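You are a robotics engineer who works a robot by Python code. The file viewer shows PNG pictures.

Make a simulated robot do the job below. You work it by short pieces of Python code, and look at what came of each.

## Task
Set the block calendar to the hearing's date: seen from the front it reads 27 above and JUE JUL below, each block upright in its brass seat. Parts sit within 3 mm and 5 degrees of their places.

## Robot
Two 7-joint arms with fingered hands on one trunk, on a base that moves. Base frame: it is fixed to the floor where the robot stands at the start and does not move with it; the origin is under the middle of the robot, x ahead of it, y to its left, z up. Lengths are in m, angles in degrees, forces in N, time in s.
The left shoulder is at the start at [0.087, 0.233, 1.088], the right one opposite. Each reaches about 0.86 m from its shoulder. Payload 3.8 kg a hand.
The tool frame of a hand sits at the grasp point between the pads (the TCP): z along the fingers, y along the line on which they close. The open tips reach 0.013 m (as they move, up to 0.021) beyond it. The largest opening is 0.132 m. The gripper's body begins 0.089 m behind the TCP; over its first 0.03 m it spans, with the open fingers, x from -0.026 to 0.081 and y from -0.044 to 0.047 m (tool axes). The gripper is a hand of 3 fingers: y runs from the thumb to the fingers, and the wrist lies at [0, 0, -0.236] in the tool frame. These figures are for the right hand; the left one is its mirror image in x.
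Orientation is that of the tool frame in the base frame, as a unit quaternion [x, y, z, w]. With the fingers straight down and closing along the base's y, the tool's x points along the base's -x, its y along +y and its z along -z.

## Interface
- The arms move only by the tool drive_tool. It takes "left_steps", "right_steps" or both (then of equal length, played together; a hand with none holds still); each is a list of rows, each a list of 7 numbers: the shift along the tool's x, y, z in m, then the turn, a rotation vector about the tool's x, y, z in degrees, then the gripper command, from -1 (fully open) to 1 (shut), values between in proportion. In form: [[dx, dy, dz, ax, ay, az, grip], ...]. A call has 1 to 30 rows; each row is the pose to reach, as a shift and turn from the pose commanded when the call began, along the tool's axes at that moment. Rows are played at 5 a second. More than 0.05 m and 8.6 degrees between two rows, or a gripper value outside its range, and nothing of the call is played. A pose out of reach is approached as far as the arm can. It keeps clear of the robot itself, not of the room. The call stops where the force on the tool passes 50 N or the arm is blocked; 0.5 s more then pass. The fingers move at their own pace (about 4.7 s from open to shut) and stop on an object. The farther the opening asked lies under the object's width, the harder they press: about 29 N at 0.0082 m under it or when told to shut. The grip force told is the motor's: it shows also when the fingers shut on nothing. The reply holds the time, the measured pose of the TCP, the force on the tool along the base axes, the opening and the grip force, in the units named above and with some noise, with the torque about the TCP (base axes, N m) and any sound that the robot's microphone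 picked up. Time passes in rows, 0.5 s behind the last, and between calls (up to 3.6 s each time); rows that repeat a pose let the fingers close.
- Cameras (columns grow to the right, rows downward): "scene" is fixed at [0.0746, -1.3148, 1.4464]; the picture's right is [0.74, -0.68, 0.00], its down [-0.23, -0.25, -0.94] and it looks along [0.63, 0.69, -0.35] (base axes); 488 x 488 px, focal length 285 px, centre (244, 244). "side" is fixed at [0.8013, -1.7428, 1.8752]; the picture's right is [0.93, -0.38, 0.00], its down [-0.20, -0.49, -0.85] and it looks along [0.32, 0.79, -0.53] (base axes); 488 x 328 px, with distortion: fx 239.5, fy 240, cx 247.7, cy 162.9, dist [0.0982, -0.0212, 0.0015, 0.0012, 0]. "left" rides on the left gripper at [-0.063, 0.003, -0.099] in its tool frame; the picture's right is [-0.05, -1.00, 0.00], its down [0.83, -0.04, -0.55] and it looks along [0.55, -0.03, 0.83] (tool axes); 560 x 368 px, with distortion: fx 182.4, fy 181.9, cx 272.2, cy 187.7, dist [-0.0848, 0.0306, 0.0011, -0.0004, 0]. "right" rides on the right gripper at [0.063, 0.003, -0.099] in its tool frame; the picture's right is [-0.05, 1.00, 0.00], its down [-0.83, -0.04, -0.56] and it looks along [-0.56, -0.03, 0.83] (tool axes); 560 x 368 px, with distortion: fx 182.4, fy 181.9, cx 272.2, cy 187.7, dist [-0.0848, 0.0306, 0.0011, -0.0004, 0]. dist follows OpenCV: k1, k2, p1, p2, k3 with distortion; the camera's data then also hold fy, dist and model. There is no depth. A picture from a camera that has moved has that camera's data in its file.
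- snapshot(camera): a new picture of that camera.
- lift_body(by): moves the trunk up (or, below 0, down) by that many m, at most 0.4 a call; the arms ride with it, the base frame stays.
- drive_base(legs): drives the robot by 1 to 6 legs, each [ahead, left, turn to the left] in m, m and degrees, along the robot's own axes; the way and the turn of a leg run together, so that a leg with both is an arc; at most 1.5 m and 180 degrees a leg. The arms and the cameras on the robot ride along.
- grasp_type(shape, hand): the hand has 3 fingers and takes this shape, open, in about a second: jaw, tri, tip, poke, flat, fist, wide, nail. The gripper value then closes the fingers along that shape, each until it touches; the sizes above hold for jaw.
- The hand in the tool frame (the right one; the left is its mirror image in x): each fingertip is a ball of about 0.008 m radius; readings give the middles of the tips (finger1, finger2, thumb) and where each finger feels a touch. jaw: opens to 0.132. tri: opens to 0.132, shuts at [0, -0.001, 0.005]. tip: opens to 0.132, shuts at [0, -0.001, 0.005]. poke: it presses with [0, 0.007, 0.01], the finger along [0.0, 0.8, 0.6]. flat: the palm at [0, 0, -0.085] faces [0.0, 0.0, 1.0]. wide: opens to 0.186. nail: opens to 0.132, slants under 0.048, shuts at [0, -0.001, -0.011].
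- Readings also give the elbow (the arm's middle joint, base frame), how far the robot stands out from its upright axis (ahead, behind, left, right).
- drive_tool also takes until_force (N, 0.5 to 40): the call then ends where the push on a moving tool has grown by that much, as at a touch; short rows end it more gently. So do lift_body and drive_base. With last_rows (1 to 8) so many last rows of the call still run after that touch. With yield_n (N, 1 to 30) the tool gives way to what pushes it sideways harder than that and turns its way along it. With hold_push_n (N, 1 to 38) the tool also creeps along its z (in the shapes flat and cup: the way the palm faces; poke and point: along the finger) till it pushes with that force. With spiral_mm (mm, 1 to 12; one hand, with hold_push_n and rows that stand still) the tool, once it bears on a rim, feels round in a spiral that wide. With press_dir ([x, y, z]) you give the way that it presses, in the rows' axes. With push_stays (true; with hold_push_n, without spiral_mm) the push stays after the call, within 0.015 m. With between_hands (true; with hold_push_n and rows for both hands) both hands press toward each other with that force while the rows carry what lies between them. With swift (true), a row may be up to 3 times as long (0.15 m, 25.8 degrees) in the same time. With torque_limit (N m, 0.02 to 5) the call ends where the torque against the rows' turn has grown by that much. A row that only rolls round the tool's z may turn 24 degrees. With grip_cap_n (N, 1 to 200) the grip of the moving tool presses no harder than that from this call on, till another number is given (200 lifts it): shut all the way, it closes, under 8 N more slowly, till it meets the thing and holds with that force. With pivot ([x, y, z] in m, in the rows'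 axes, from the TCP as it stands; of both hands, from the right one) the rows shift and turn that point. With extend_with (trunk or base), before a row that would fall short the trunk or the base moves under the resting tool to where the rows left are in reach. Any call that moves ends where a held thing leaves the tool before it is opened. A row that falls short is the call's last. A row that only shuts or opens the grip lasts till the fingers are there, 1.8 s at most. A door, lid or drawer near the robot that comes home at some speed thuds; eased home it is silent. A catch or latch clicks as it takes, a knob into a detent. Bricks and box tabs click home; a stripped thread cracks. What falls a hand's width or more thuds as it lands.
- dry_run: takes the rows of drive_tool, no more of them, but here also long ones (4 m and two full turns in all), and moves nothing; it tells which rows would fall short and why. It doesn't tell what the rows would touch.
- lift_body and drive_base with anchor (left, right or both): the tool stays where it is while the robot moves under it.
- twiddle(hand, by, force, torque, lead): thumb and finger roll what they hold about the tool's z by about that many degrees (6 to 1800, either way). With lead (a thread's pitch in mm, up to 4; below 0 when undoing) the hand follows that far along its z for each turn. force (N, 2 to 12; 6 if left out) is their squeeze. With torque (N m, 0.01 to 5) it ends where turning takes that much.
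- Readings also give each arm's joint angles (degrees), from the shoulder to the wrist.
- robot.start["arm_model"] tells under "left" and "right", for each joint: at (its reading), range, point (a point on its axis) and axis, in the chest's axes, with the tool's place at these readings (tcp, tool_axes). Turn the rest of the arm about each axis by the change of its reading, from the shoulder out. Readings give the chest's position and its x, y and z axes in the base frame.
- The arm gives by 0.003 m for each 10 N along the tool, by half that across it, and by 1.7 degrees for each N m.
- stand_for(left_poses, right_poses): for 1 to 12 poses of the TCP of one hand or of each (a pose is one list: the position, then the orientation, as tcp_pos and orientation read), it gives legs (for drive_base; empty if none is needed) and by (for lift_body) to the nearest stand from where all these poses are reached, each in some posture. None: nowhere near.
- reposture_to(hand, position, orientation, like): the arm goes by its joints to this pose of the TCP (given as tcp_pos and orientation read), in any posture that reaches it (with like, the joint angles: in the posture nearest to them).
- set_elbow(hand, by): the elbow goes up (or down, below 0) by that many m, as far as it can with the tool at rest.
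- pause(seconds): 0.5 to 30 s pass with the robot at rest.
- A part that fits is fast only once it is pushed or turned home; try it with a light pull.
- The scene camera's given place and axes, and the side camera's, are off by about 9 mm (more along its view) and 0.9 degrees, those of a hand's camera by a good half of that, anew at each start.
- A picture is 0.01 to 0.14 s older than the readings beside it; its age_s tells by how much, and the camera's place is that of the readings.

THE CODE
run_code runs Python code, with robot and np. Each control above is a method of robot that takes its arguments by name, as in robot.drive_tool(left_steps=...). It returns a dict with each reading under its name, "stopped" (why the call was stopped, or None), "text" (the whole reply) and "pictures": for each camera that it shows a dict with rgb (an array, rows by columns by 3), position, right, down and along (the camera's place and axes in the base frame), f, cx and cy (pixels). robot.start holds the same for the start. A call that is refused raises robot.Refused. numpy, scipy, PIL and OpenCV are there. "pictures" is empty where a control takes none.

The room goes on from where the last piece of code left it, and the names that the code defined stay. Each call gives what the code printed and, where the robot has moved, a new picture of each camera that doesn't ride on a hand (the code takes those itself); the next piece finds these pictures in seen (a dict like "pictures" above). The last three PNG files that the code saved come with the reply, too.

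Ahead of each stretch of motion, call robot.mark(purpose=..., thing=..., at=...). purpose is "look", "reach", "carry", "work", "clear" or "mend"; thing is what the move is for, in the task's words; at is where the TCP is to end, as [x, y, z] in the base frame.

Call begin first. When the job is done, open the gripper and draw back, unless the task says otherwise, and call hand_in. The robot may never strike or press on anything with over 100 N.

Request:
begin()

```text
The code runs in /workdir/runs/start0.
clock: 0.0
left_tcp_pos: [0.4339, 0.0746, 0.9867]
left_orientation: [-0.001, 1.0, 0.0, -0.001]
left_wrist_force: [0.6, 0.4, -0.4]
left_torque: [-0.01, -0.02, 0.0]
left_grip_width: 0.132
left_grip_force: 0.2
left_shape: jaw
left_fingertips: [[-0.012, 0.0731, 0.0045], [0.0118, 0.074, 0.0048], [0.0004, -0.0748, 0.0035]]
left_joint angles: [129.9, 58.4, -75.6, 110.1, -68.5, 92.7, -8.5]
left_elbow: [0.3636, 0.3662, 1.1981]
right_tcp_pos: [0.2977, -0.2218, 1.1172]
right_orientation: [0.0, 1.0, 0.0, 0.0]
right_wrist_force: [-0.5, 0.7, 1.0]
right_torque: [-0.01, 0.0, -0.02]
right_grip_width: 0.1319
right_grip_force: 0.1
right_shape: jaw
right_fingertips: [[0.0123, 0.0741, 0.0045], [-0.012, 0.074, 0.0047], [0.0005, -0.0756, 0.003]]
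right_joint angles: [35.6, 140.9, 30.1, 118.4, -29.7, 91.7, 140.2]
right_elbow: [0.0966, -0.4387, 1.3202]
trunk travel left (down, up): [-0.376, 0.106]
robot x, y, heading: [0.0035, 0.0005, -0.2]
stands out: [0.52, 0.28, 0.422, 0.517]
chest position: [0.0408, -0.0009, 1.076]
chest axes: [[0.8937, 0.0, -0.4487], [0.0, 1.0, 0.0], [0.4487, 0.0, 0.8937]]
at 0 s; pictures: scene, side
```

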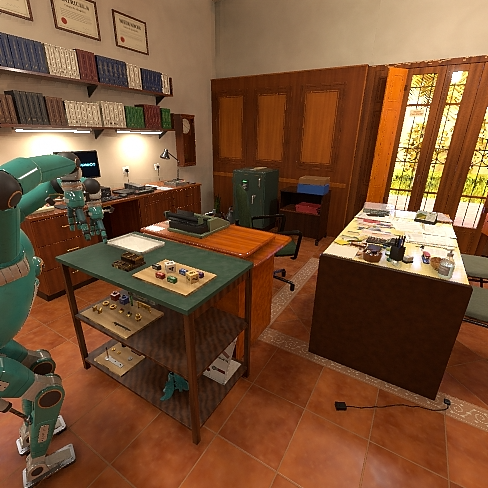

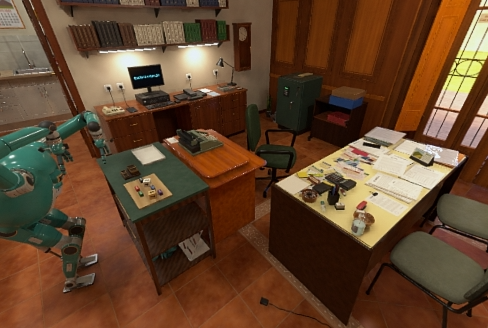

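```python
from PIL import Image
import cv2
def save(p,name,scale=2,crop=None):
    a=p['rgb'] if isinstance(p,dict) else p
    if crop: a=a[crop[1]:crop[3],crop[0]:crop[2]]
    Image.fromarray(a).resize((int(a.shape[1]*scale),int(a.shape[0]*scale)),Image.LANCZOS).save(name)
print(robot.start.keys())
S={}
for c in ['scene','side','left','right']:
    r=robot.snapshot(camera=c); S[c]=r['pictures'][c]
    print(c,{k:v for k,v in S[c].items() if k!='rgb'})
save(S['scene'],'a.png',6,(80,210,250,320))
save(S['left'],'l.png',2);save(S['right'],'r.png',2)
print(robot.start['arm_model'])
```

```text
dict_keys(['stopped', 'text', 'clock', 'left_tcp_pos', 'left_orientation', 'left_wrist_force', 'left_torque', 'left_grip_width', 'left_grip_force', 'left_shape', 'left_fingertips', 'left_joint angles', 'left_elbow', 'right_tcp_pos', 'right_orientation', 'right_wrist_force', 'right_torque', 'right_grip_width', 'right_grip_force', 'right_shape', 'right_fingertips', 'right_joint angles', 'right_elbow', 'trunk travel left (down, up)', 'robot x, y, heading', 'stands out', 'chest position', 'chest axes', 'pictures', 'arm_model'])
scene {'position': array([ 0.0746, -1.3148,  1.4464]), 'right': array([ 0.7372, -0.6756,  0.    ]), 'down': array([-0.2334, -0.2547, -0.9384]), 'along': array([ 0.6341,  0.6918, -0.3454]), 'f': 284.9, 'cx': 244.0, 'cy': 244.0, 'age_s': 0.119}
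side {'position': array([ 0.8013, -1.7428,  1.8752]), 'right': array([ 0.926 , -0.3774,  0.    ]), 'down': array([-0.2   , -0.4907, -0.8481]), 'along': array([ 0.3201,  0.7854, -0.5299]), 'f': 239.5, 'cx': 247.7, 'cy': 162.9, 'fy': 240.0, 'dist': array([ 0.0982, -0.0212,  0.0015,  0.0012,  0.    ]), 'model': 'radial', 'age_s': 0.055}
left {'position': array([0.4955, 0.0785, 1.0854]), 'right': array([ 5.270e-02, -9.986e-01, -3.000e-04]), 'down': array([-0.8303, -0.044 ,  0.5557]), 'along': array([-0.555 , -0.0291, -0.8314]), 'f': 182.4, 'cx': 272.2, 'cy': 187.7, 'fy': 181.9, 'dist': array([-0.0848,  0.0306,  0.0011, -0.0004,  0.    ]), 'model': 'radial', 'age_s': 0.021}
right {'position': array([ 0.2382, -0.2189,  1.2162]), 'right': array([5.260e-02, 9.986e-01, 4.000e-04]), 'down': array([ 0.8296, -0.0439,  0.5565]), 'along': array([ 0.5558, -0.0289, -0.8309]), 'f': 182.4, 'cx': 272.2, 'cy': 187.7, 'fy': 181.9, 'dist': array([-0.0848,  0.0306,  0.0011, -0.0004,  0.    ]), 'model': 'radial', 'age_s': 0.031}
{'left': {'at': [129.92, 58.38, -75.63, 110.11, -68.51, 92.74, -8.51], 'range': [[-66.0, 170.0], [-23.0, 147.0], [-147.0, 147.0], [2.0, 144.0], [-164.0, 164.0], [-115.0, 115.0], [-172.0, 172.0]], 'point': [[0.02, 0.1739, 0.0], [0.0356, 0.233, 0.032], [0.0915, 0.2801, 0.0954], [0.2315, 0.364, 0.254], [0.2615, 0.2746, 0.2864], [0.2841, 0.0747, 0.3087], [0.3088, 0.0747, 0.2595]], 'axis': [[0.0, -0.9553, -0.2955], [-0.6416, -0.2267, 0.7327], [-0.5772, -0.4865, -0.6559], [0.7469, 0.0102, -0.6648], [-0.1115, 0.9877, -0.1101], [0.8835, 0.1492, 0.444], [-0.449, 0.0005, 0.8935]], 'slides': [False, False, False, False, False, False, False], 'tcp': [0.3902, 0.0746, 0.0975], 'tool_axes': [[-0.8935, -0.0013, -0.449], [-0.001, 1.0, -0.001], [0.449, -0.0005, -0.8935]]}, 'right': {'at':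 [35.61, 140.88, 30.12, 118.39, -29.67, 91.72, 140.2], 'range': [[-66.0, 170.0], [-23.0, 147.0], [-147.0, 147.0], [2.0, 144.0], [-164.0, 164.0], [-115.0, 115.0], [-172.0, 172.0]], 'point': [[0.02, -0.1739, 0.0], [0.0319, -0.2418, 0.0036], [0.0006, -0.3058, 0.0691], [-0.0587, -0.4398, 0.2432], [-0.0074, -0.3767, 0.3009], [0.1056, -0.2213, 0.3646], [0.1303, -0.2213, 0.3154]], 'axis': [[0.0, -0.9553, 0.2955], [-0.813, -0.1721, -0.5563], [-0.323, -0.6616, 0.6767], [-0.827, 0.5449, 0.1379], [0.5583, 0.7678, 0.3144], [-0.6862, 0.6403, -0.345], [0.4493, 0.0001, -0.8934]], 'slides': [False, False, False, False, False, False, False], 'tcp': [0.2117, -0.2213, 0.1534], 'tool_axes': [[-0.8934, 0.0003, -0.4493], [0.0002, 1.0, 0.0003], [0.4493, 0.0001, -0.8934]]}}
at 0 s; pictures: a.png, l.png, r.png
```

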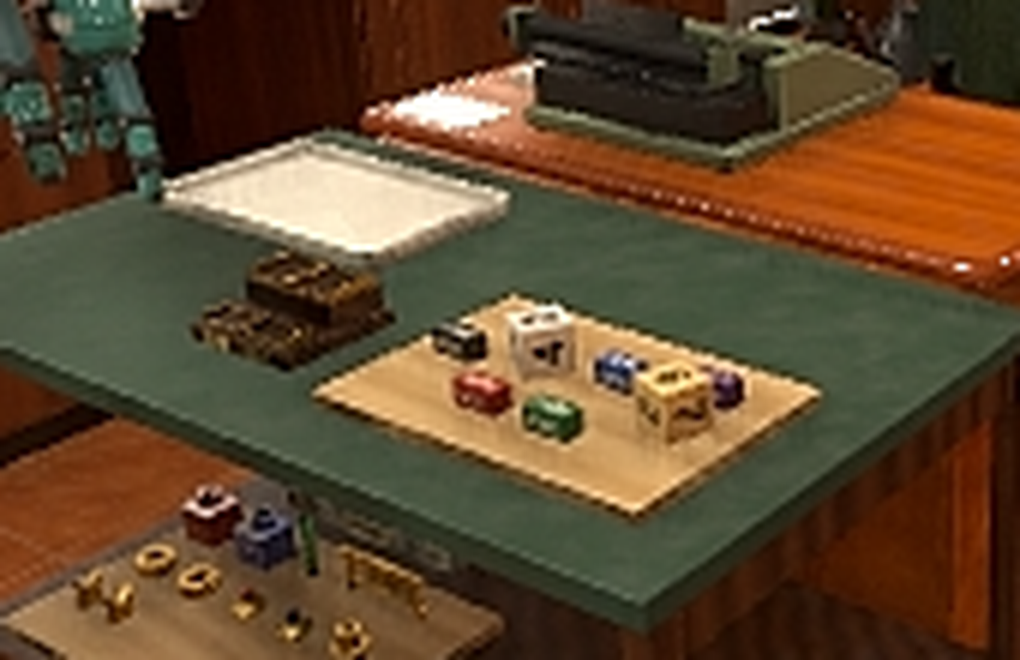

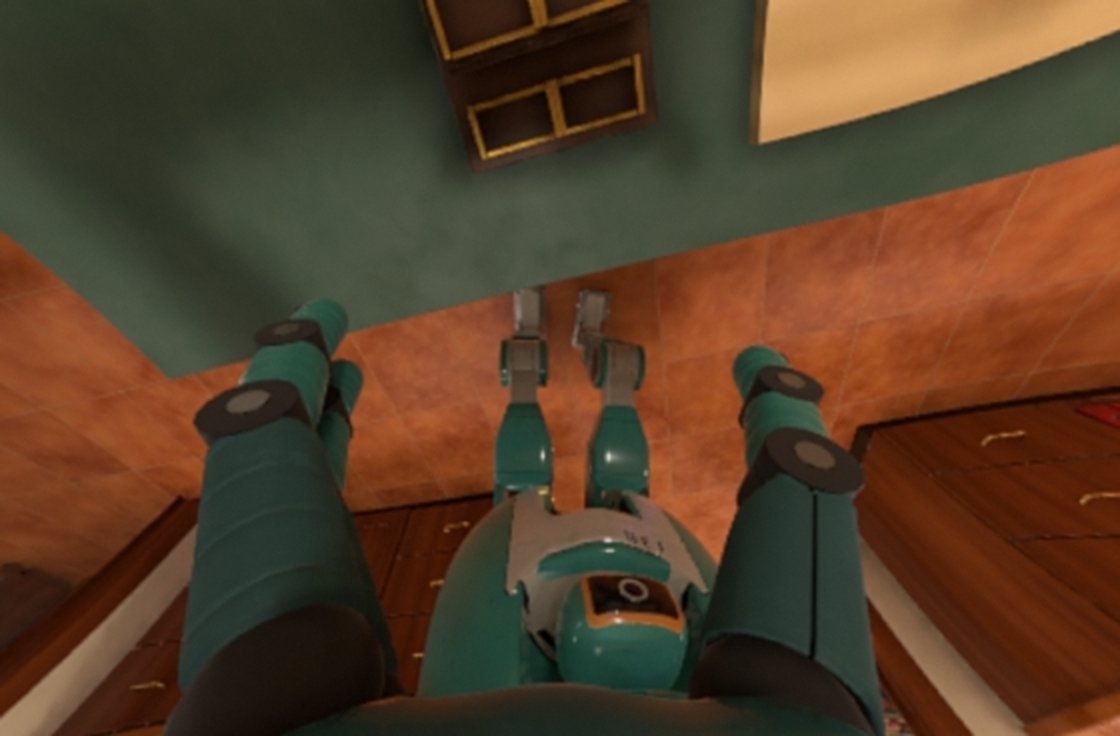

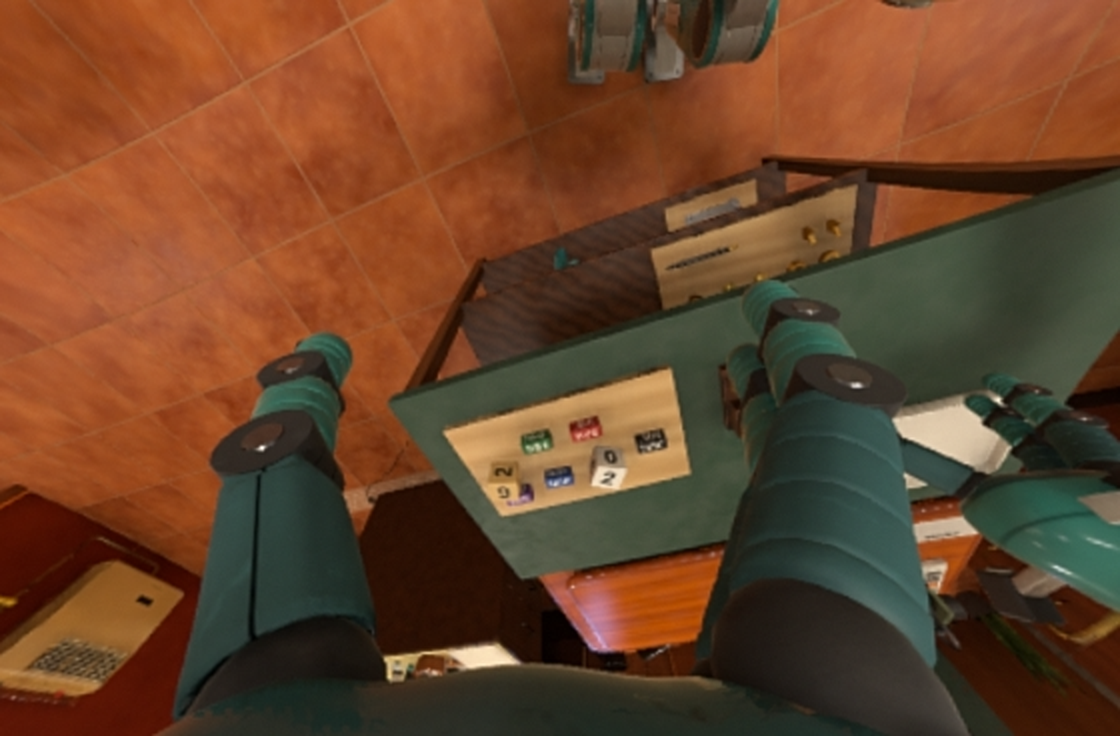

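```python
a=S['right']['rgb'][165:275,205:375][::-1,::-1]
save(a,'r.png',7)
save(S['side'],'a.png',10,(105,150,195,220))
save(S['scene'],'b.png',12,(130,250,220,300))
```

```text
at 0 s; pictures: r.png, a.png, b.png
```

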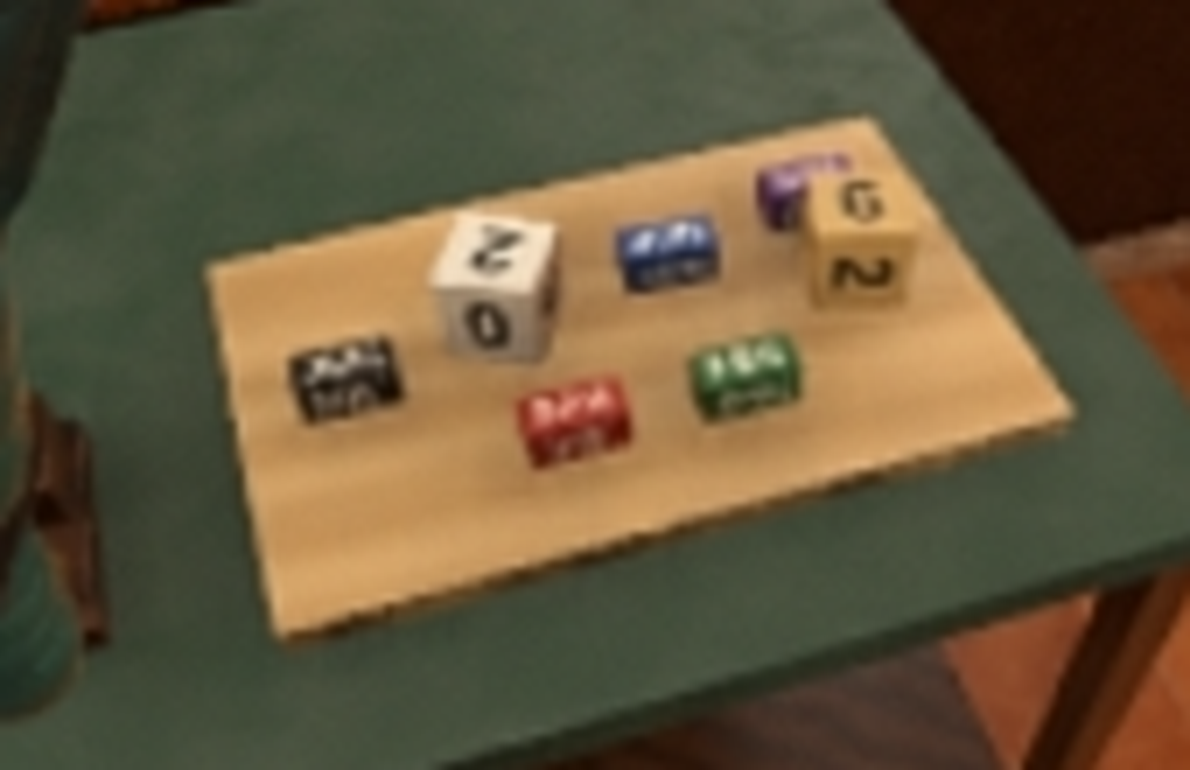

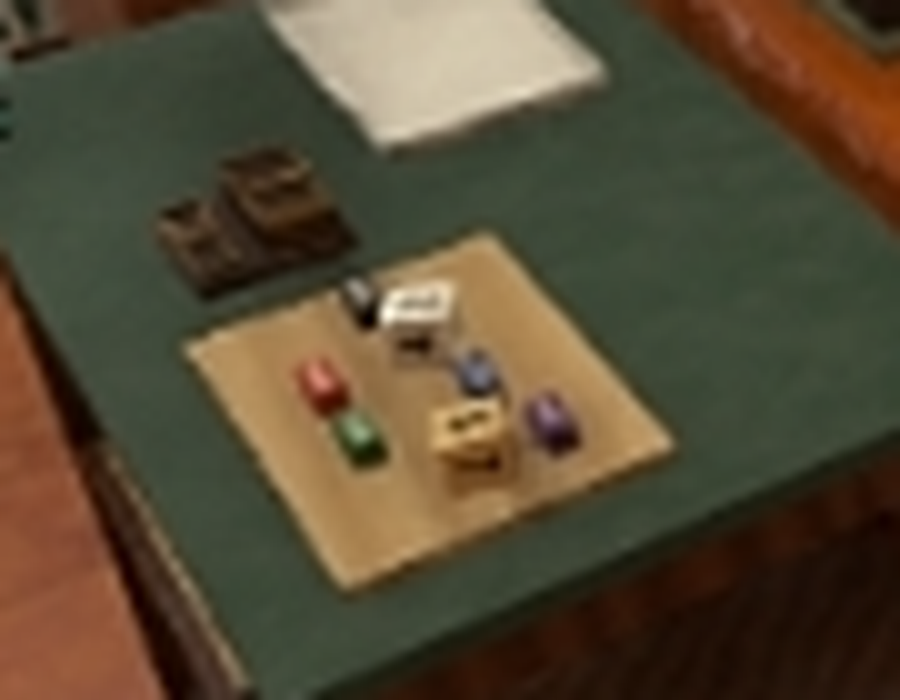

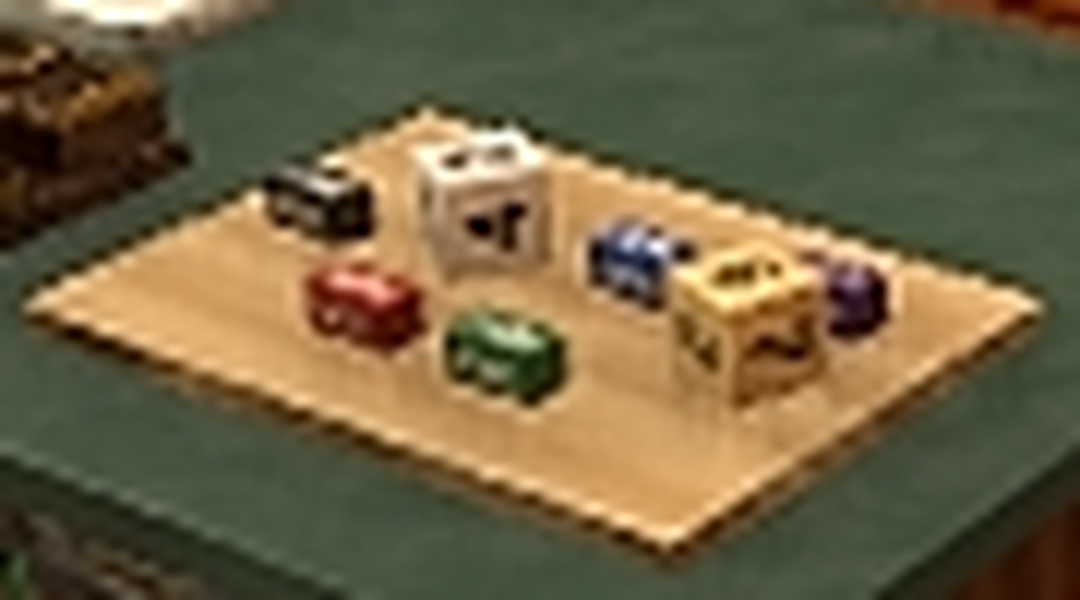

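```python
from scipy.spatial.transform import Rotation as Rot, Slerp
from scipy.optimize import least_squares
np.set_printoptions(precision=4,suppress=True,linewidth=150)
def Kof(p): return np.array([[p['f'],0,p['cx']],[0,p.get('fy',p['f']),p['cy']],[0,0,1.]]), np.array(p.get('dist',np.zeros(5)),float)
def Rc(p):
    M=np.array([p['right'],p['down'],p['along']],float).T
    u,s,v=np.linalg.svd(M); return u@v
def ray(p,uv):
    K,d=Kof(p)
    n=cv2.undistortPointsIter(np.array([[uv]],float),K,d,None,None,(3,100,1e-9))[0,0]
    v=Rc(p)@np.array([n[0],n[1],1]); return np.array(p['position'],float),v/np.linalg.norm(v)
def proj(p,X):
    K,d=Kof(p); X=np.atleast_2d(X)
    Y=(X-p['position'])@Rc(p)
    return cv2.projectPoints(Y.astype(float),np.zeros(3),np.zeros(3),K,d)[0][:,0]
def tri(obs):
    A=np.zeros((3,3));b=np.zeros(3);rs=[ray(p,uv) for p,uv in obs]
    for o,v in rs:
        M=np.eye(3)-np.outer(v,v);A+=M;b+=M@o
    X=np.linalg.solve(A,b)
    return X,[round(float(np.linalg.norm(np.cross(X-o,v))),4) for o,v in rs]
def onz(p,uv,z):
    o,v=ray(p,uv); return o+v*(z-o[2])/v[2]
sc=lambda x,y:(130+x/12,250+y/12)
sd=lambda x,y:(105+x/10,150+y/10)
rr=lambda x,y:(375-x/7,275-y/7)
for n,a,b,c in [('nl',(20,305),(185,347),(278,637)),('fl',(425,108),(487,232),(207,268)),('fr',(1045,303),(677,443),(868,117)),('nr',(675,548),(347,590),(1075,412)),
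  ('whitetop',(480,155),(417,302),(495,250)),('yellowtop',(745,270),(467,422),(860,203)),('black',(318,178),(358,292),(345,360)),('red',(365,280),(320,377),(572,405)),('green',(505,330),(358,430),(745,362)),('blue',(640,240),(476,366),(667,238))]:
    print(n,tri([(S['scene'],sc(*a)),(S['side'],sd(*b)),(S['right'],rr(*c))]))
print(tri([(S['left'],(380,71.5)),(S['right'],rr(278,637))]))
```

```text
nl (array([ 0.5024, -0.0709,  0.8205]), [0.023, 0.0242, 0.0038])
fl (array([ 0.7103, -0.0073,  0.8238]), [0.0234, 0.0223, 0.0049])
fr (array([ 0.8124, -0.3271,  0.8171]), [0.0177, 0.0168, 0.0023])
nr (array([ 0.6027, -0.3909,  0.8152]), [0.0187, 0.0183, 0.0019])
whitetop (array([ 0.6631, -0.1497,  0.8643]), [0.0212, 0.0206, 0.0038])
yellowtop (array([ 0.6879, -0.3053,  0.8618]), [0.02, 0.0191, 0.0034])
black (array([ 0.6217, -0.0879,  0.8451]), [0.0222, 0.0222, 0.0039])
red (array([ 0.5948, -0.1808,  0.8413]), [0.0221, 0.0217, 0.0038])
green (array([ 0.6166, -0.251 ,  0.8391]), [0.0218, 0.0212, 0.0032])
blue (array([ 0.6934, -0.2199,  0.8433]), [0.0196, 0.0174, 0.0041])
(array([ 0.5051, -0.0639,  0.8109]), [0.0012, 0.0012])
at 0 s; pictures: none, as the robot has not moved
```

```python
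def snap(c,n=8):
    ps=[robot.snapshot(camera=c)['pictures'][c] for i in range(n)]
    p=dict(ps[-1]); p['rgb']=np.mean([q['rgb'].astype(float) for q in ps],0).round().astype(np.uint8)
    for k in ['position','right','down','along']: p[k]=np.mean([q[k] for q in ps],0)
    return p
for c in S: S[c]=snap(c)
S0=dict(S)
def gam(a,g=0.6): return (255*(a/255.)**g).astype(np.uint8)
save(gam(S['left']['rgb']),'l.png',8,(200,0,340,100))
save(gam(S['scene']['rgb']),'a.png',20,(105,243,155,278))
save(S['right']['rgb'][200:260,235:340][::-1,::-1],'r.png',12)
r=robot.snapshot(camera='right'); print(r['text'])
```

```text
taken
at 0 s; pictures: l.png, a.png, r.png
```

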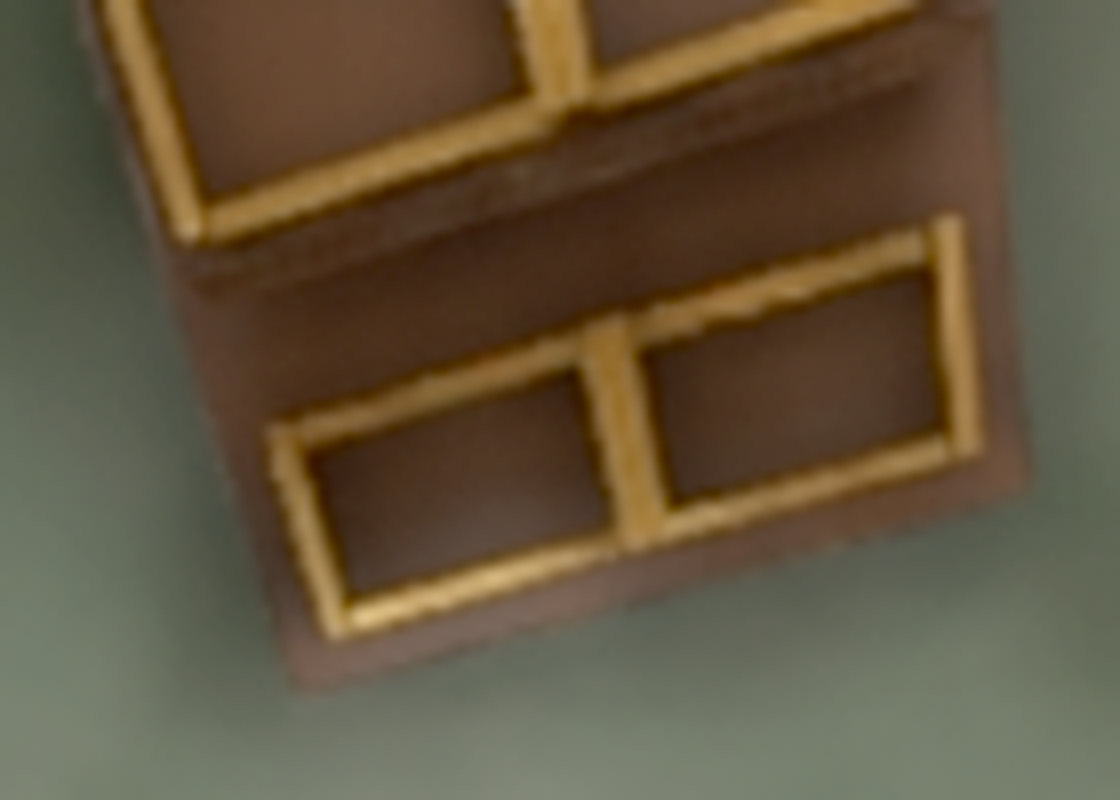

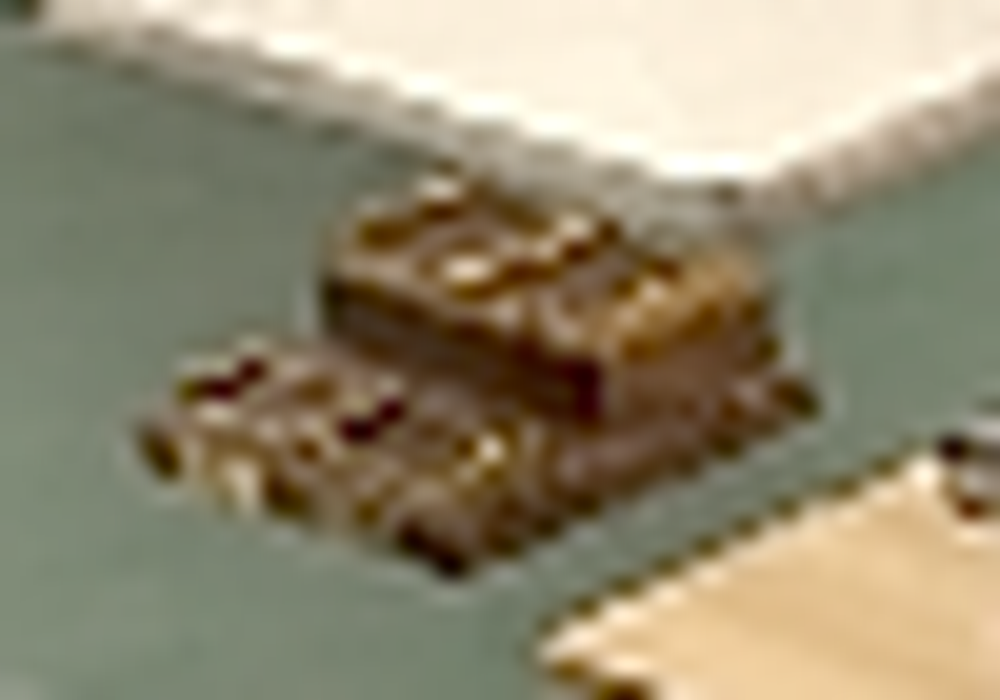

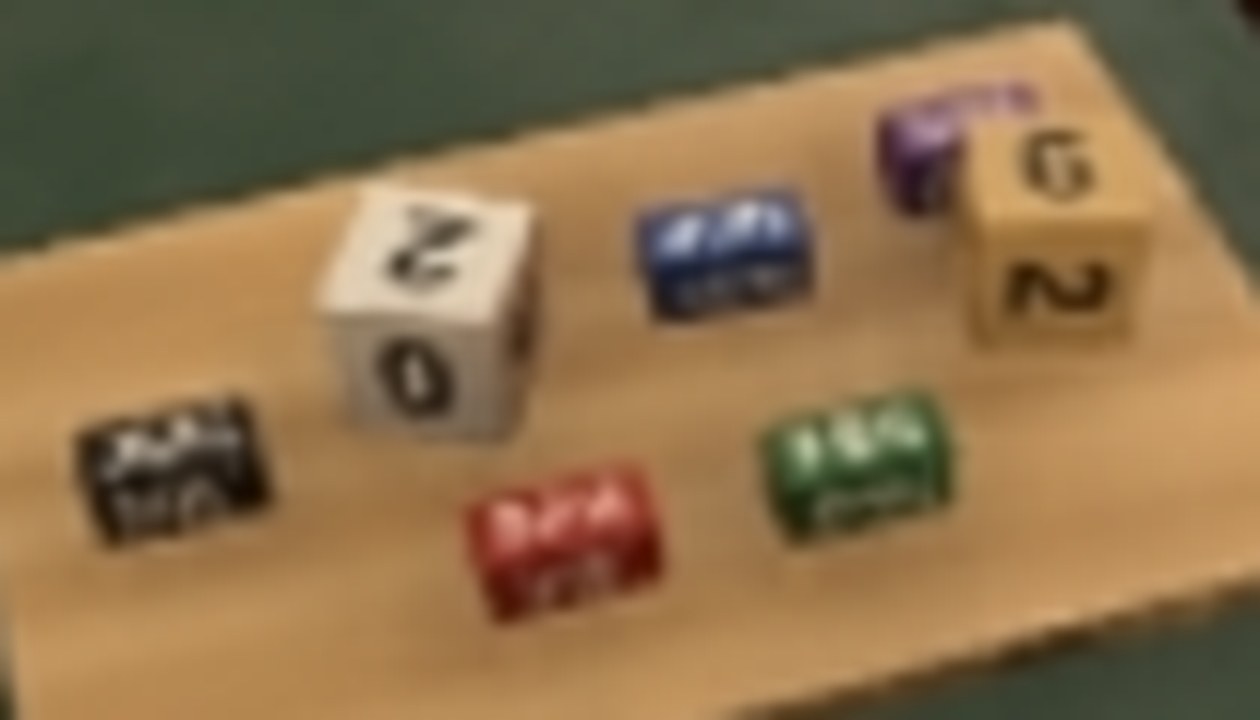

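```python
L=lambda x,y:(200+x/8-.5,y/8-.5)
pts={'low_bl':(268,425),'low_br':(962,212),'low_fr':(982,452),'low_fl':(328,643),'in_bl':(308,448),'in_br':(580,365),'in_fr':(615,535),'in_fl':(350,600)}
P={k:onz(S['left'],L(*v),0.823) for k,v in pts.items()}
for k in P: print(k,P[k])
n=np.linalg.norm
print(n(P['low_bl']-P['low_br']),n(P['low_fl']-P['low_fr']),n(P['low_bl']-P['low_fl']),n(P['in_bl']-P['in_br']),n(P['in_bl']-P['in_fl']))
d=P['low_fl']-P['low_fr'];print(np.degrees(np.arctan2(-d[0],d[1])))
print(onz(S['left'],L(183,245),0.85),onz(S['left'],L(570,108),0.85),onz(S['left'],L(195,298),0.845))
R2=lambda x,y:(340-x/12-.5,260-y/12-.5)
for nm,q,z in [('w',[(365,180),(535,205),(497,322),(320,305)],.856),('y',[(968,115),(1135,115),(1152,218),(968,222)],.856),('red',[(465,502),(640,462),(655,520),(480,563)],.833),('black',[(72,430),(245,392),(255,450),(82,490)],.833)]:
    Q=np.array([onz(S['right'],R2(*p),z) for p in q]); print(nm,Q.mean(0),[round(n(Q[i]-Q[i-1]),4) for i in range(4)]);print(Q)
print(robot.start['text'])
```

```text
low_bl [0.5118 0.1261 0.823 ]
low_br [0.5424 0.0274 0.823 ]
low_fr [0.5143 0.0193 0.823 ]
low_fl [0.4829 0.1181 0.823 ]
in_bl [0.5092 0.1203 0.823 ]
in_br [0.5214 0.0801 0.823 ]
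in_fr [0.5    0.0736 0.823 ]
in_fl [0.4891 0.1145 0.823 ]
0.10330270839606982 0.10368259928837008 0.030057271706619842 0.04198539144210743 0.02088559006793947
17.65444653269281
[0.529 0.131 0.85 ] [0.5446 0.0825 0.85  ] [0.5242 0.131  0.845 ]
w [ 0.6651 -0.1479  0.856 ] [np.float64(0.0469), np.float64(0.0453), np.float64(0.0432), np.float64(0.044)]
[[ 0.6936 -0.1301  0.856 ]
 [ 0.681  -0.1736  0.856 ]
 [ 0.6386 -0.1654  0.856 ]
 [ 0.6473 -0.1223  0.856 ]]
y [ 0.6891 -0.3057  0.856 ] [np.float64(0.0425), np.float64(0.0436), np.float64(0.0409), np.float64(0.0461)]
[[ 0.7108 -0.2854  0.856 ]
 [ 0.7089 -0.3289  0.856 ]
 [ 0.668  -0.3274  0.856 ]
 [ 0.6686 -0.2813  0.856 ]]
red [ 0.5976 -0.179   0.833 ] [np.float64(0.0201), np.float64(0.0431), np.float64(0.0194), np.float64(0.0424)]
[[ 0.6019 -0.1562  0.833 ]
 [ 0.6127 -0.198   0.833 ]
 [ 0.5936 -0.2014  0.833 ]
 [ 0.5823 -0.1605  0.833 ]]
black [ 0.6272 -0.0813  0.833 ] [np.float64(0.0213), np.float64(0.0432), np.float64(0.0208), np.float64(0.0423)]
[[ 0.6322 -0.0579  0.833 ]
 [ 0.6427 -0.0998  0.833 ]
 [ 0.6223 -0.1042  0.833 ]
 [ 0.6116 -0.0633  0.833 ]]
clock: 0.0
left_tcp_pos: [0.4339, 0.0746, 0.9867]
left_orientation: [-0.001, 1.0, 0.0, -0.001]
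left_wrist_force: [0.6, 0.4, -0.4]
left_torque: [-0.01, -0.02, 0.0]
left_grip_width: 0.132
left_grip_force: 0.2
left_shape: jaw
left_fingertips: [[-0.012, 0.0731, 0.0045], [0.0118, 0.074, 0.0048], [0.0004, -0.0748, 0.0035]]
left_joint angles: [129.9, 58.4, -75.6, 110.1, -68.5, 92.7, -8.5]
left_elbow: [0.3636, 0.3662, 1.1981]
right_tcp_pos: [0.2977, -0.2218, 1.1172]
right_orientation: [0.0, 1.0, 0.0, 0.0]
right_wrist_force: [-0.5, 0.7, 1.0]
right_torque: [-0.01, 0.0, -0.02]
right_grip_width: 0.1319
right_grip_force: 0.1
right_shape: jaw
right_fingertips: [[0.0123, 0.0741, 0.0045], [-0.012, 0.074, 0.0047], [0.0005, -0.0756, 0.003]]
right_joint angles: [35.6, 140.9, 30.1, 118.4, -29.7, 91.7, 140.2]
right_elbow: [0.0966, -0.4387, 1.3202]
trunk travel left (down, up): [-0.376, 0.106]
robot x, y, heading: [0.0035, 0.0005, -0.2]
stands out: [0.52, 0.28, 0.422, 0.517]
chest position: [0.0408, -0.0009, 1.076]
chest axes: [[0.8937, 0.0, -0.4487], [0.0, 1.0, 0.0], [0.4487, 0.0, 0.8937]]
at 0 s; pictures: none, as the robot has not moved
```

```python
save(gam(S['scene']['rgb'],0.8),'a.png',24,(160,256,208,288))
AM=robot.start['arm_model']
last=robot.start
def chest(r=None):
    r=r or last
    return np.array(r['chest position']),np.array(r['chest axes']).T
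def fk(h,q,r=None,full=False):
    m=AM[h]; R=np.eye(3); t=np.zeros(3); js=[]
    for i in range(7):
        ax=np.array(m['axis'][i]);ax/=n(ax);pt=np.array(m['point'][i])
        js.append(R@pt+t)
        Ri=Rot.from_rotvec(ax*np.radians(q[i]-m['at'][i])).as_matrix()
        t=t+R@(pt-Ri@pt); R=R@Ri
    c,C=chest(r)
    p=c+C@(R@np.array(m['tcp'])+t); O=C@R@np.array(m['tool_axes']).T
    if full: return p,O,[c+C@j for j in js]
    return p,O
print(fk('right',last['right_joint angles'],full=True))
def ik(h,p,O,q0,w=2e-5):
    rg=np.array(AM[h]['range']);q0=np.clip(np.array(q0,float),rg[:,0]+2.01,rg[:,1]-2.01)
    def f(q):
        a,B=fk(h,q); return np.r_[a-p,0.2*Rot.from_matrix(B@O.T).as_rotvec(),w*(q-q0)]
    s=least_squares(f,q0,bounds=(rg[:,0]+2,rg[:,1]-2),x_scale=50)
    return s.x,n(s.fun[:6])
def Rz(a): return Rot.from_euler('z',a,degrees=True).as_matrix()
def Ry(a): return Rot.from_euler('y',a,degrees=True).as_matrix()
def Rx(a): return Rot.from_euler('x',a,degrees=True).as_matrix()
D0=np.diag([-1.,1,-1])
def ori(yaw,tilt,roll=0): # fingers lean toward heading yaw by tilt
    return Rz(yaw)@Ry(-tilt)@D0@Rz(roll)
print(ori(0,45))
def pose(h,r=None):
    r=r or last
    return np.array(r[h+'_tcp_pos']),Rot.from_quat(r[h+'_orientation']).as_matrix()
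CMD={h:pose(h) for h in ['left','right']}
GR={'left':-1.,'right':-1.}
def gw(w): return float(np.clip(1-2*w/0.132,-1,1))
def plan(h,wps,v=0.04,wv=8.0,start=None,g0=None,ease=True):
    """wps: list of (p,O,grip or None) -> rows of world poses along a rounded path"""
    p0,O0=start or CMD[h]; g=GR[h] if g0 is None else g0
    Ps=[np.array(p0,float)];Qs=[Rot.from_matrix(O0).as_quat()];Gs=[g]
    for p,O,gg in wps:
        p=np.array(p,float); gg=Gs[-1] if gg is None else gg
        Ra=Rot.from_quat(Qs[-1]); rv=(Ra.inv()*Rot.from_matrix(O)).as_rotvec()
        k=max(1,int(np.ceil(20*max(n(p-Ps[-1])/v,np.degrees(n(rv))/wv))))
        pa=Ps[-1];ga=Gs[-1]
        for i in range(1,k+1):
            s=i/k; Ps.append(pa+(p-pa)*s); q=(Ra*Rot.from_rotvec(rv*s)).as_quat()
            Qs.append(q if q@Qs[-1]>0 else -q); Gs.append(ga+(gg-ga)*s)
    X=np.c_[Ps,Qs,Gs]
    if len(wps)>1 and len(X)>30:
        k=12; pad=np.r_[2*X[0]-X[k:0:-1],X,2*X[-1]-X[-2:-k-2:-1]]
        X=np.array([np.convolve(pad[:,j],np.ones(2*k+1)/(2*k+1),'valid') for j in range(8)]).T
    T=(len(X)-1)/20; N=int(np.ceil(T+(1.0 if ease else 0)))
    wt=np.ones(N)
    if ease and N>2: wt[0]=wt[-1]=0.5
    s=np.cumsum(wt)/wt.sum()*(len(X)-1)
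    Y=np.array([np.interp(s,np.arange(len(X)),X[:,j]) for j in range(8)]).T
    return [(y[:3],Rot.from_quat(y[3:7]).as_matrix(),float(np.clip(y[7],-1,1))) for y in Y]
def rows(h,path):
    p0,O0=CMD[h]
    return [[*map(float,O0.T@(p-p0)),*map(float,Rot.from_matrix(O0.T@O).as_rotvec(degrees=True)),g] for p,O,g in path]
def track(h,path,q=None):
    q=last[h+'_joint angles'] if q is None else q; out=[]
    for p,O,g in path:
        q,e=ik(h,p,O,q); out.append((q,e))
    return out
W=np.array([0.665,-0.148,0.834])
for roll in [0,179,-179]:
    O=ori(-12,45,roll); pre=W-O[:,2]*0.08
    p0=CMD['right'][0]
    path=plan('right',[((p0+pre)/2,ori(-6,22,roll/2),None),(pre,O,None),(W,O,None)])
    t=track('right',path); print(roll,len(path),t[-1],max(e for q,e in t))
    print(robot.dry_run(right_steps=rows('right',path))['text'])
```

```text
(array([ 0.299 , -0.2223,  1.118 ]), array([[-1.    ,  0.0006,  0.0009],
       [ 0.0006,  1.    , -0.0005],
       [-0.0009, -0.0004, -1.    ]]), [array([ 0.0587, -0.1748,  1.067 ]), array([ 0.0709, -0.2427,  1.0649]), array([ 0.0723, -0.3067,  1.1375]), array([ 0.0975, -0.4406,  1.3198]), array([ 0.1692, -0.3775,  1.3482]), array([ 0.2989, -0.2222,  1.3543]), array([ 0.2989, -0.2222,  1.2993])])
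[[-0.7071  0.      0.7071]
 [ 0.      1.      0.    ]
 [-0.7071  0.     -0.7071]]
0 13 (array([ -64.    ,  145.    ,   82.2799,  101.7109, -123.6578,   45.1478,  170.    ]), np.float64(0.08482811760234468)) 0.08482811760234468
right hand would fall short: row 7, 8, 9, 10, 11, 12, 13 (row 7: joint 2, 7 at its end (1 is at the shoulder); short by 0.02 m and 3.0 degrees; another posture of the arm reaches the last pose; with extend_with the robot looks for a place from which the rows are in reach)
right fingertips at the last pose, as now bent (base frame): [[0.677, -0.074, 0.822], [0.694, -0.078, 0.839], [0.654, -0.222, 0.832]]
179 28 (array([-64.    , 145.    ,  82.1629, 102.0501,  55.539 , -45.3273, 170.    ]), np.float64(0.08417154208965123)) 0.11896061027623624
right hand would fall short: row 6, 7, 8, 9, 10, 11, 12, 13, 14, 15, 16, 17, 18, 19, 20, 21, 22, 23, 24, 25, 26, 27, 28 (row 6: joint 2, 7 at its end (1 is at the shoulder); short by 0.008 m and 4.0 degrees; another posture of the arm reaches the last pose; with extend_with the robot looks for a place from which the rows are in reach)
right fingertips at the last pose, as now bent (base frame): [[0.664, -0.222, 0.84], [0.647, -0.219, 0.823], [0.684, -0.075, 0.831]]
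-179 25 (array([ -64.    ,  145.    ,   79.4618,  106.3864, -136.5925,   46.8447,    7.0506]), np.float64(0.079540572264546)) 0.079540572264546
right hand would fall short: row 16, 17, 18, 19, 20, 21, 22, 23, 24, 25 (row 16: joint 2 at its end (1 is at the shoulder); short by 0.019 m and 8.0 degrees; another posture of the arm reaches the last pose; with extend_with the robot looks for a place from which the rows are in reach)
right fingertips at the last pose, as now bent (base frame): [[0.662, -0.222, 0.838], [0.645, -0.219, 0.822], [0.686, -0.075, 0.833]]
at 0 s; pictures: scene, side, a.png
```

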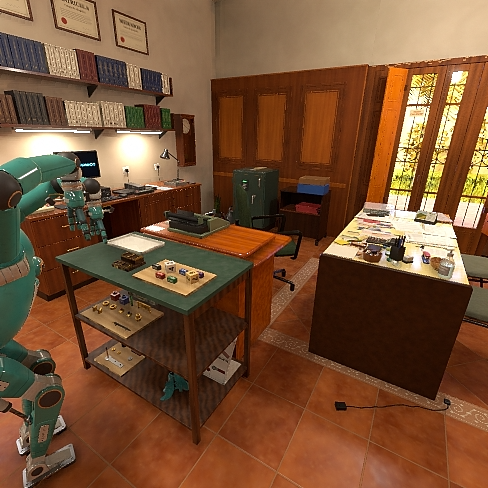

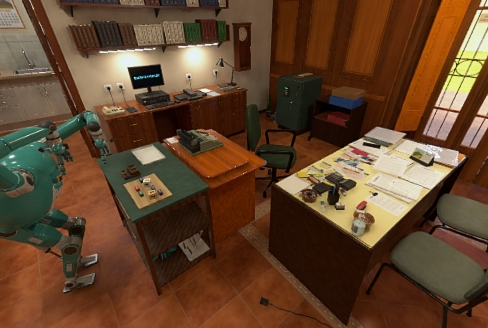

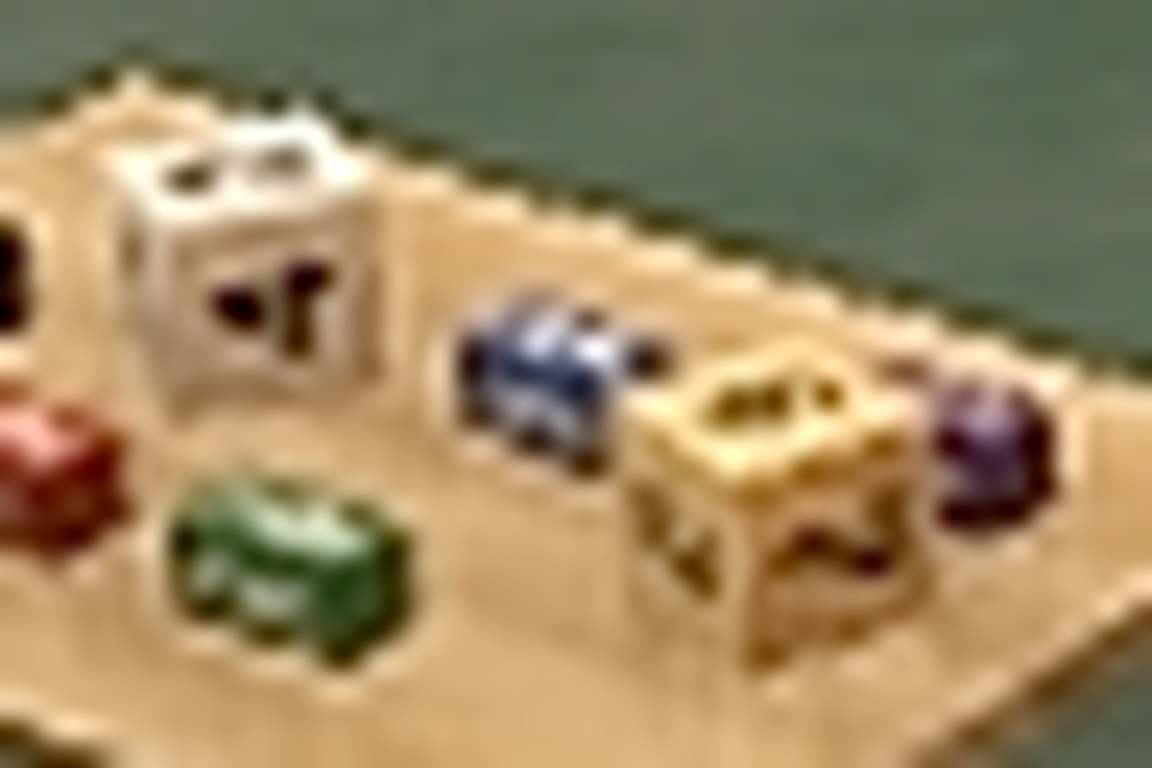

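```python
rng=np.random.default_rng(0)
def sols(h,p,O,N=25):
    rg=np.array(AM[h]['range']);out=[]
    for i in range(N):
        q,e=ik(h,p,O,rng.uniform(rg[:,0],rg[:,1]),w=1e-6)
        if e<1e-3: out.append(np.r_[q,fk(h,q,full=True)[2][3]*100])
    out.sort(key=lambda x:(x[5]>0,x[-1])); return np.array(out).round(0)
TH=17.6; A=Rz(TH)[:,0]; Lf=Rz(TH)[:,1]
SW=np.array([0.56,0.115,0.87]); SY=SW-Lf*0.05; Y=np.array([0.689,-0.305,0.835])
import time;t=time.time()
for nm,h,p,O in [('Wpick up','right',W,ori(-12,45,180)),('Wplace down','right',SW,ori(TH,45,0))]:
    print(nm);print(sols(h,p,O,20))
print(time.time()-t)
```

```text
Wpick up
[[  88.   49.  -59.  101.   30.  -86.  170.   36.  -38.   99.]
 [ 113.   54.  -95.  101.   44.  -71. -170.   38.  -37.  110.]
 [ 113.   54.  -95.  101.   44.  -71. -170.   38.  -37.  110.]
 [ 113.   54.  -95.  101.   44.  -71. -170.   38.  -37.  110.]
 [  63.    2.   -1.  100.  162.   93.  -67.   28.  -19.   82.]
 [  63.    2.   -1.  100.  162.   93.  -67.   28.  -19.   82.]
 [  63.   -5.    6.  100.  156.   90.  -74.   27.  -16.   82.]
 [  68.  -21.   23.  100.  143.   81.  -90.   25.   -8.   84.]
 [  75.   38.  -39.  100. -162.   93.  -26.   34.  -35.   91.]
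 [  75.   38.  -39.  100. -162.   93.  -26.   34.  -35.   91.]
 [  78.   42.  -44.  101. -158.   91.  -21.   35.  -36.   93.]
 [ 111.   54.  -92.  101. -137.   72.    9.   38.  -37.  110.]
 [ 128.   51. -116.  101. -131.   60.   21.   39.  -33.  117.]]
Wplace down
[[  92.   20.  -57.  102.   26.  -93.  -24.   39.  -22.   95.]
 [  97.   24.  -63.  102.   31.  -90.  -17.   40.  -23.   98.]
 [ 125.   29.  -94.  102.   48.  -69.    7.   41.  -22.  113.]
 [  65.  -16.  -20.  100.  162.   96.  107.   24.   -9.   83.]
 [  65.  -18.  -19.  100.  161.   96.  106.   24.   -8.   83.]
 [  85.   15.  -49.  101. -162.   96.  148.   37.  -21.   92.]
 [  85.   15.  -49.  101. -162.   96.  148.   37.  -21.   92.]
 [ 128.   29.  -98.  102. -130.   66. -170.   40.  -21.  115.]]
4.73725438117981
at 0 s; pictures: none, as the robot has not moved
```

```python
P1=np.array([0.545,-0.19,0.89]);O1=ori(TH,42,180)
print(sols('right',P1,O1,20))
q1,e=ik('right',P1,O1,[100,60,-70,115,-135,75,10]);print(q1,e)
q0=np.array(last['right_joint angles'])
for s in np.linspace(0,1,11):
    p,O,js=fk('right',q0+(q1-q0)*s,full=True);print(p,O[:,2],O[:,0],js[3])
```

```text
[[  55.   20.    6.  130.   24. -113.   98.   26.  -31.   81.]
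 [  55.   20.    6.  130.   24. -113.   98.   26.  -31.   81.]
 [  98.   85.  -73.  132.   52.  -58.  157.   27.  -50.  112.]
 [ 122.   86. -102.  132.   50.  -50.  165.   27.  -49.  117.]
 [ 126.   85. -106.  132.   49.  -49.  167.   27.  -49.  118.]
 [ -35.  137.   54.  124.   53.  -39.  170.   25.  -46.  121.]
 [ -35.  137.   54.  124.   53.  -39.  170.   25.  -46.  121.]
 [ 156.   73. -145.  131.   37.  -34. -170.   28.  -43.  126.]
 [  54.   39.   -4.  130. -142.  103.  -64.   26.  -40.   85.]
 [  87.   83.  -60.  132. -127.   63.  -27.   27.  -51.  109.]
 [ 155.  -21.  143.  131.  132.   72.  165.   28.    1.  118.]
 [ 131.   85. -112.  132. -132.   47.  -11.   27.  -48.  119.]
 [ 136.   84. -118.  132. -133.   45.   -9.   27.  -48.  120.]
 [ -35.  137.   53.  124. -127.   38.  -10.   25.  -46.  121.]
 [ -20.  145.   35.  125. -131.   30.    3.   25.  -42.  125.]]
[  98.3248   85.2453  -73.0126  131.8522 -127.5611   58.2433  -23.148 ] 1.0974794126996326e-05
[ 0.299  -0.2223  1.118 ] [ 0.0009 -0.0005 -1.    ] [-1.      0.0006 -0.0009] [ 0.0975 -0.4406  1.3198]
[ 0.3369 -0.2639  1.1046] [ 0.1148  0.0176 -0.9933] [-0.9715 -0.2069 -0.116 ] [ 0.092  -0.4684  1.2963]
[ 0.3707 -0.3006  1.0852] [ 0.2083  0.0234 -0.9778] [-0.8818 -0.4281 -0.1981] [ 0.0924 -0.4927  1.2699]
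[ 0.4017 -0.3286  1.0604] [ 0.2844  0.0229 -0.9585] [-0.7255 -0.6484 -0.2308] [ 0.0989 -0.5126  1.2421]
[ 0.431  -0.3451  1.0316] [ 0.3481  0.021  -0.9373] [-0.5001 -0.8415 -0.2046] [ 0.1114 -0.5277  1.2142]
[ 0.4591 -0.3487  1.0013] [ 0.4044  0.0223 -0.9143] [-0.2119 -0.9702 -0.1174] [ 0.1293 -0.5375  1.1877]
[ 0.4855 -0.3387  0.9718] [ 0.4575  0.0306 -0.8887] [ 0.1154 -0.993   0.0252] [ 0.152  -0.5417  1.1638]
[ 0.5092 -0.3158  0.9452] [ 0.5095  0.0499 -0.859 ] [ 0.4357 -0.8759  0.2075] [ 0.1783 -0.5401  1.1439]
[ 0.5283 -0.2817  0.9226] [ 0.5597  0.0837 -0.8245] [ 0.684  -0.6084  0.4025] [ 0.2071 -0.5331  1.1287]
[ 0.5409 -0.2387  0.9044] [ 0.6044  0.1343 -0.7853] [ 0.7911 -0.2183  0.5715] [ 0.2369 -0.5208  1.119 ]
[ 0.545 -0.19   0.89 ] [ 0.6378  0.2023 -0.7432] [0.7084 0.2247 0.6692] [ 0.2664 -0.5037  1.115 ]
at 0 s; pictures: none, as the robot has not moved
```

```python
def show(r,hs=('left','right')):
    print('t',r['clock'],'stopped:',r['stopped'])
    for h in hs:
        p,O=pose(h,r)
        print(h,p,'dp',(p-CMD[h][0])*1000,'drot',Rot.from_matrix(O@CMD[h][1].T).as_rotvec(degrees=True).round(2),'F',r[h+'_wrist_force'],'w',r[h+'_grip_width'],'gf',r[h+'_grip_force'],'q',r[h+'_joint angles'])
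def repo(h,p,O,like):
    global last
    last=robot.reposture_to(hand=h,position=list(map(float,p)),orientation=list(map(float,Rot.from_matrix(O).as_quat())),like=list(map(float,like)))
    CMD[h]=(np.array(p,float),O); show(last,[h]); return last
robot.mark(purpose='reach',thing='weekday and month blocks',at=P1.tolist())
r=repo('right',P1,O1,q1);print(r['text'])
V={}
V['r0']=S0['right'];V['l0']=S0['left']
V['r1']=snap('right');save(V['r1'],'r.png',2.5)
```

```text
t 3.9 stopped: None
right [ 0.5447 -0.1906  0.8911] dp [-0.3 -0.6  1.1] drot [ 0.05 -0.22  0.02] F [-0.8, -0.8, 0.1] w 0.132 gf 0.1 q [94.4, 84.8, -68.8, 131.7, -127.8, 59.2, -24.3]
clock: 3.9
left_tcp_pos: [0.4338, 0.0747, 0.9864]
left_orientation: [-0.001, 1.0, 0.0, -0.001]
left_wrist_force: [-0.1, 0.0, -0.4]
left_torque: [0.05, 0.01, 0.0]
left_grip_width: 0.132
left_grip_force: 0.1
left_shape: jaw
left_fingertips: [[-0.012, 0.0731, 0.0045], [0.0118, 0.074, 0.0048], [0.0004, -0.0748, 0.0035]]
left_joint angles: [129.6, 58.3, -75.8, 110.2, -68.7, 92.5, -8.6]
left_elbow: [0.3622, 0.3657, 1.1997]
right_tcp_pos: [0.5447, -0.1906, 0.8911]
right_orientation: [0.922, 0.143, 0.356, -0.055]
right_wrist_force: [-0.8, -0.8, 0.1]
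right_torque: [-0.01, -0.03, -0.01]
right_grip_width: 0.132
right_grip_force: 0.1
right_shape: jaw
right_fingertips: [[0.0123, 0.0741, 0.0045], [-0.012, 0.074, 0.0047], [0.0005, -0.0756, 0.003]]
right_joint angles: [94.4, 84.8, -68.8, 131.7, -127.8, 59.2, -24.3]
right_elbow: [0.2658, -0.5035, 1.1064]
trunk travel left (down, up): [-0.376, 0.106]
robot x, y, heading: [0.0035, 0.0005, -0.2]
stands out: [0.592, 0.28, 0.422, 0.572]
chest position: [0.0398, 0.0004, 1.0766]
chest axes: [[0.895, 0.0, -0.446], [0.0, 1.0, 0.0], [0.446, 0.0, 0.895]]
at 4 s; pictures: scene, side, r.png
```

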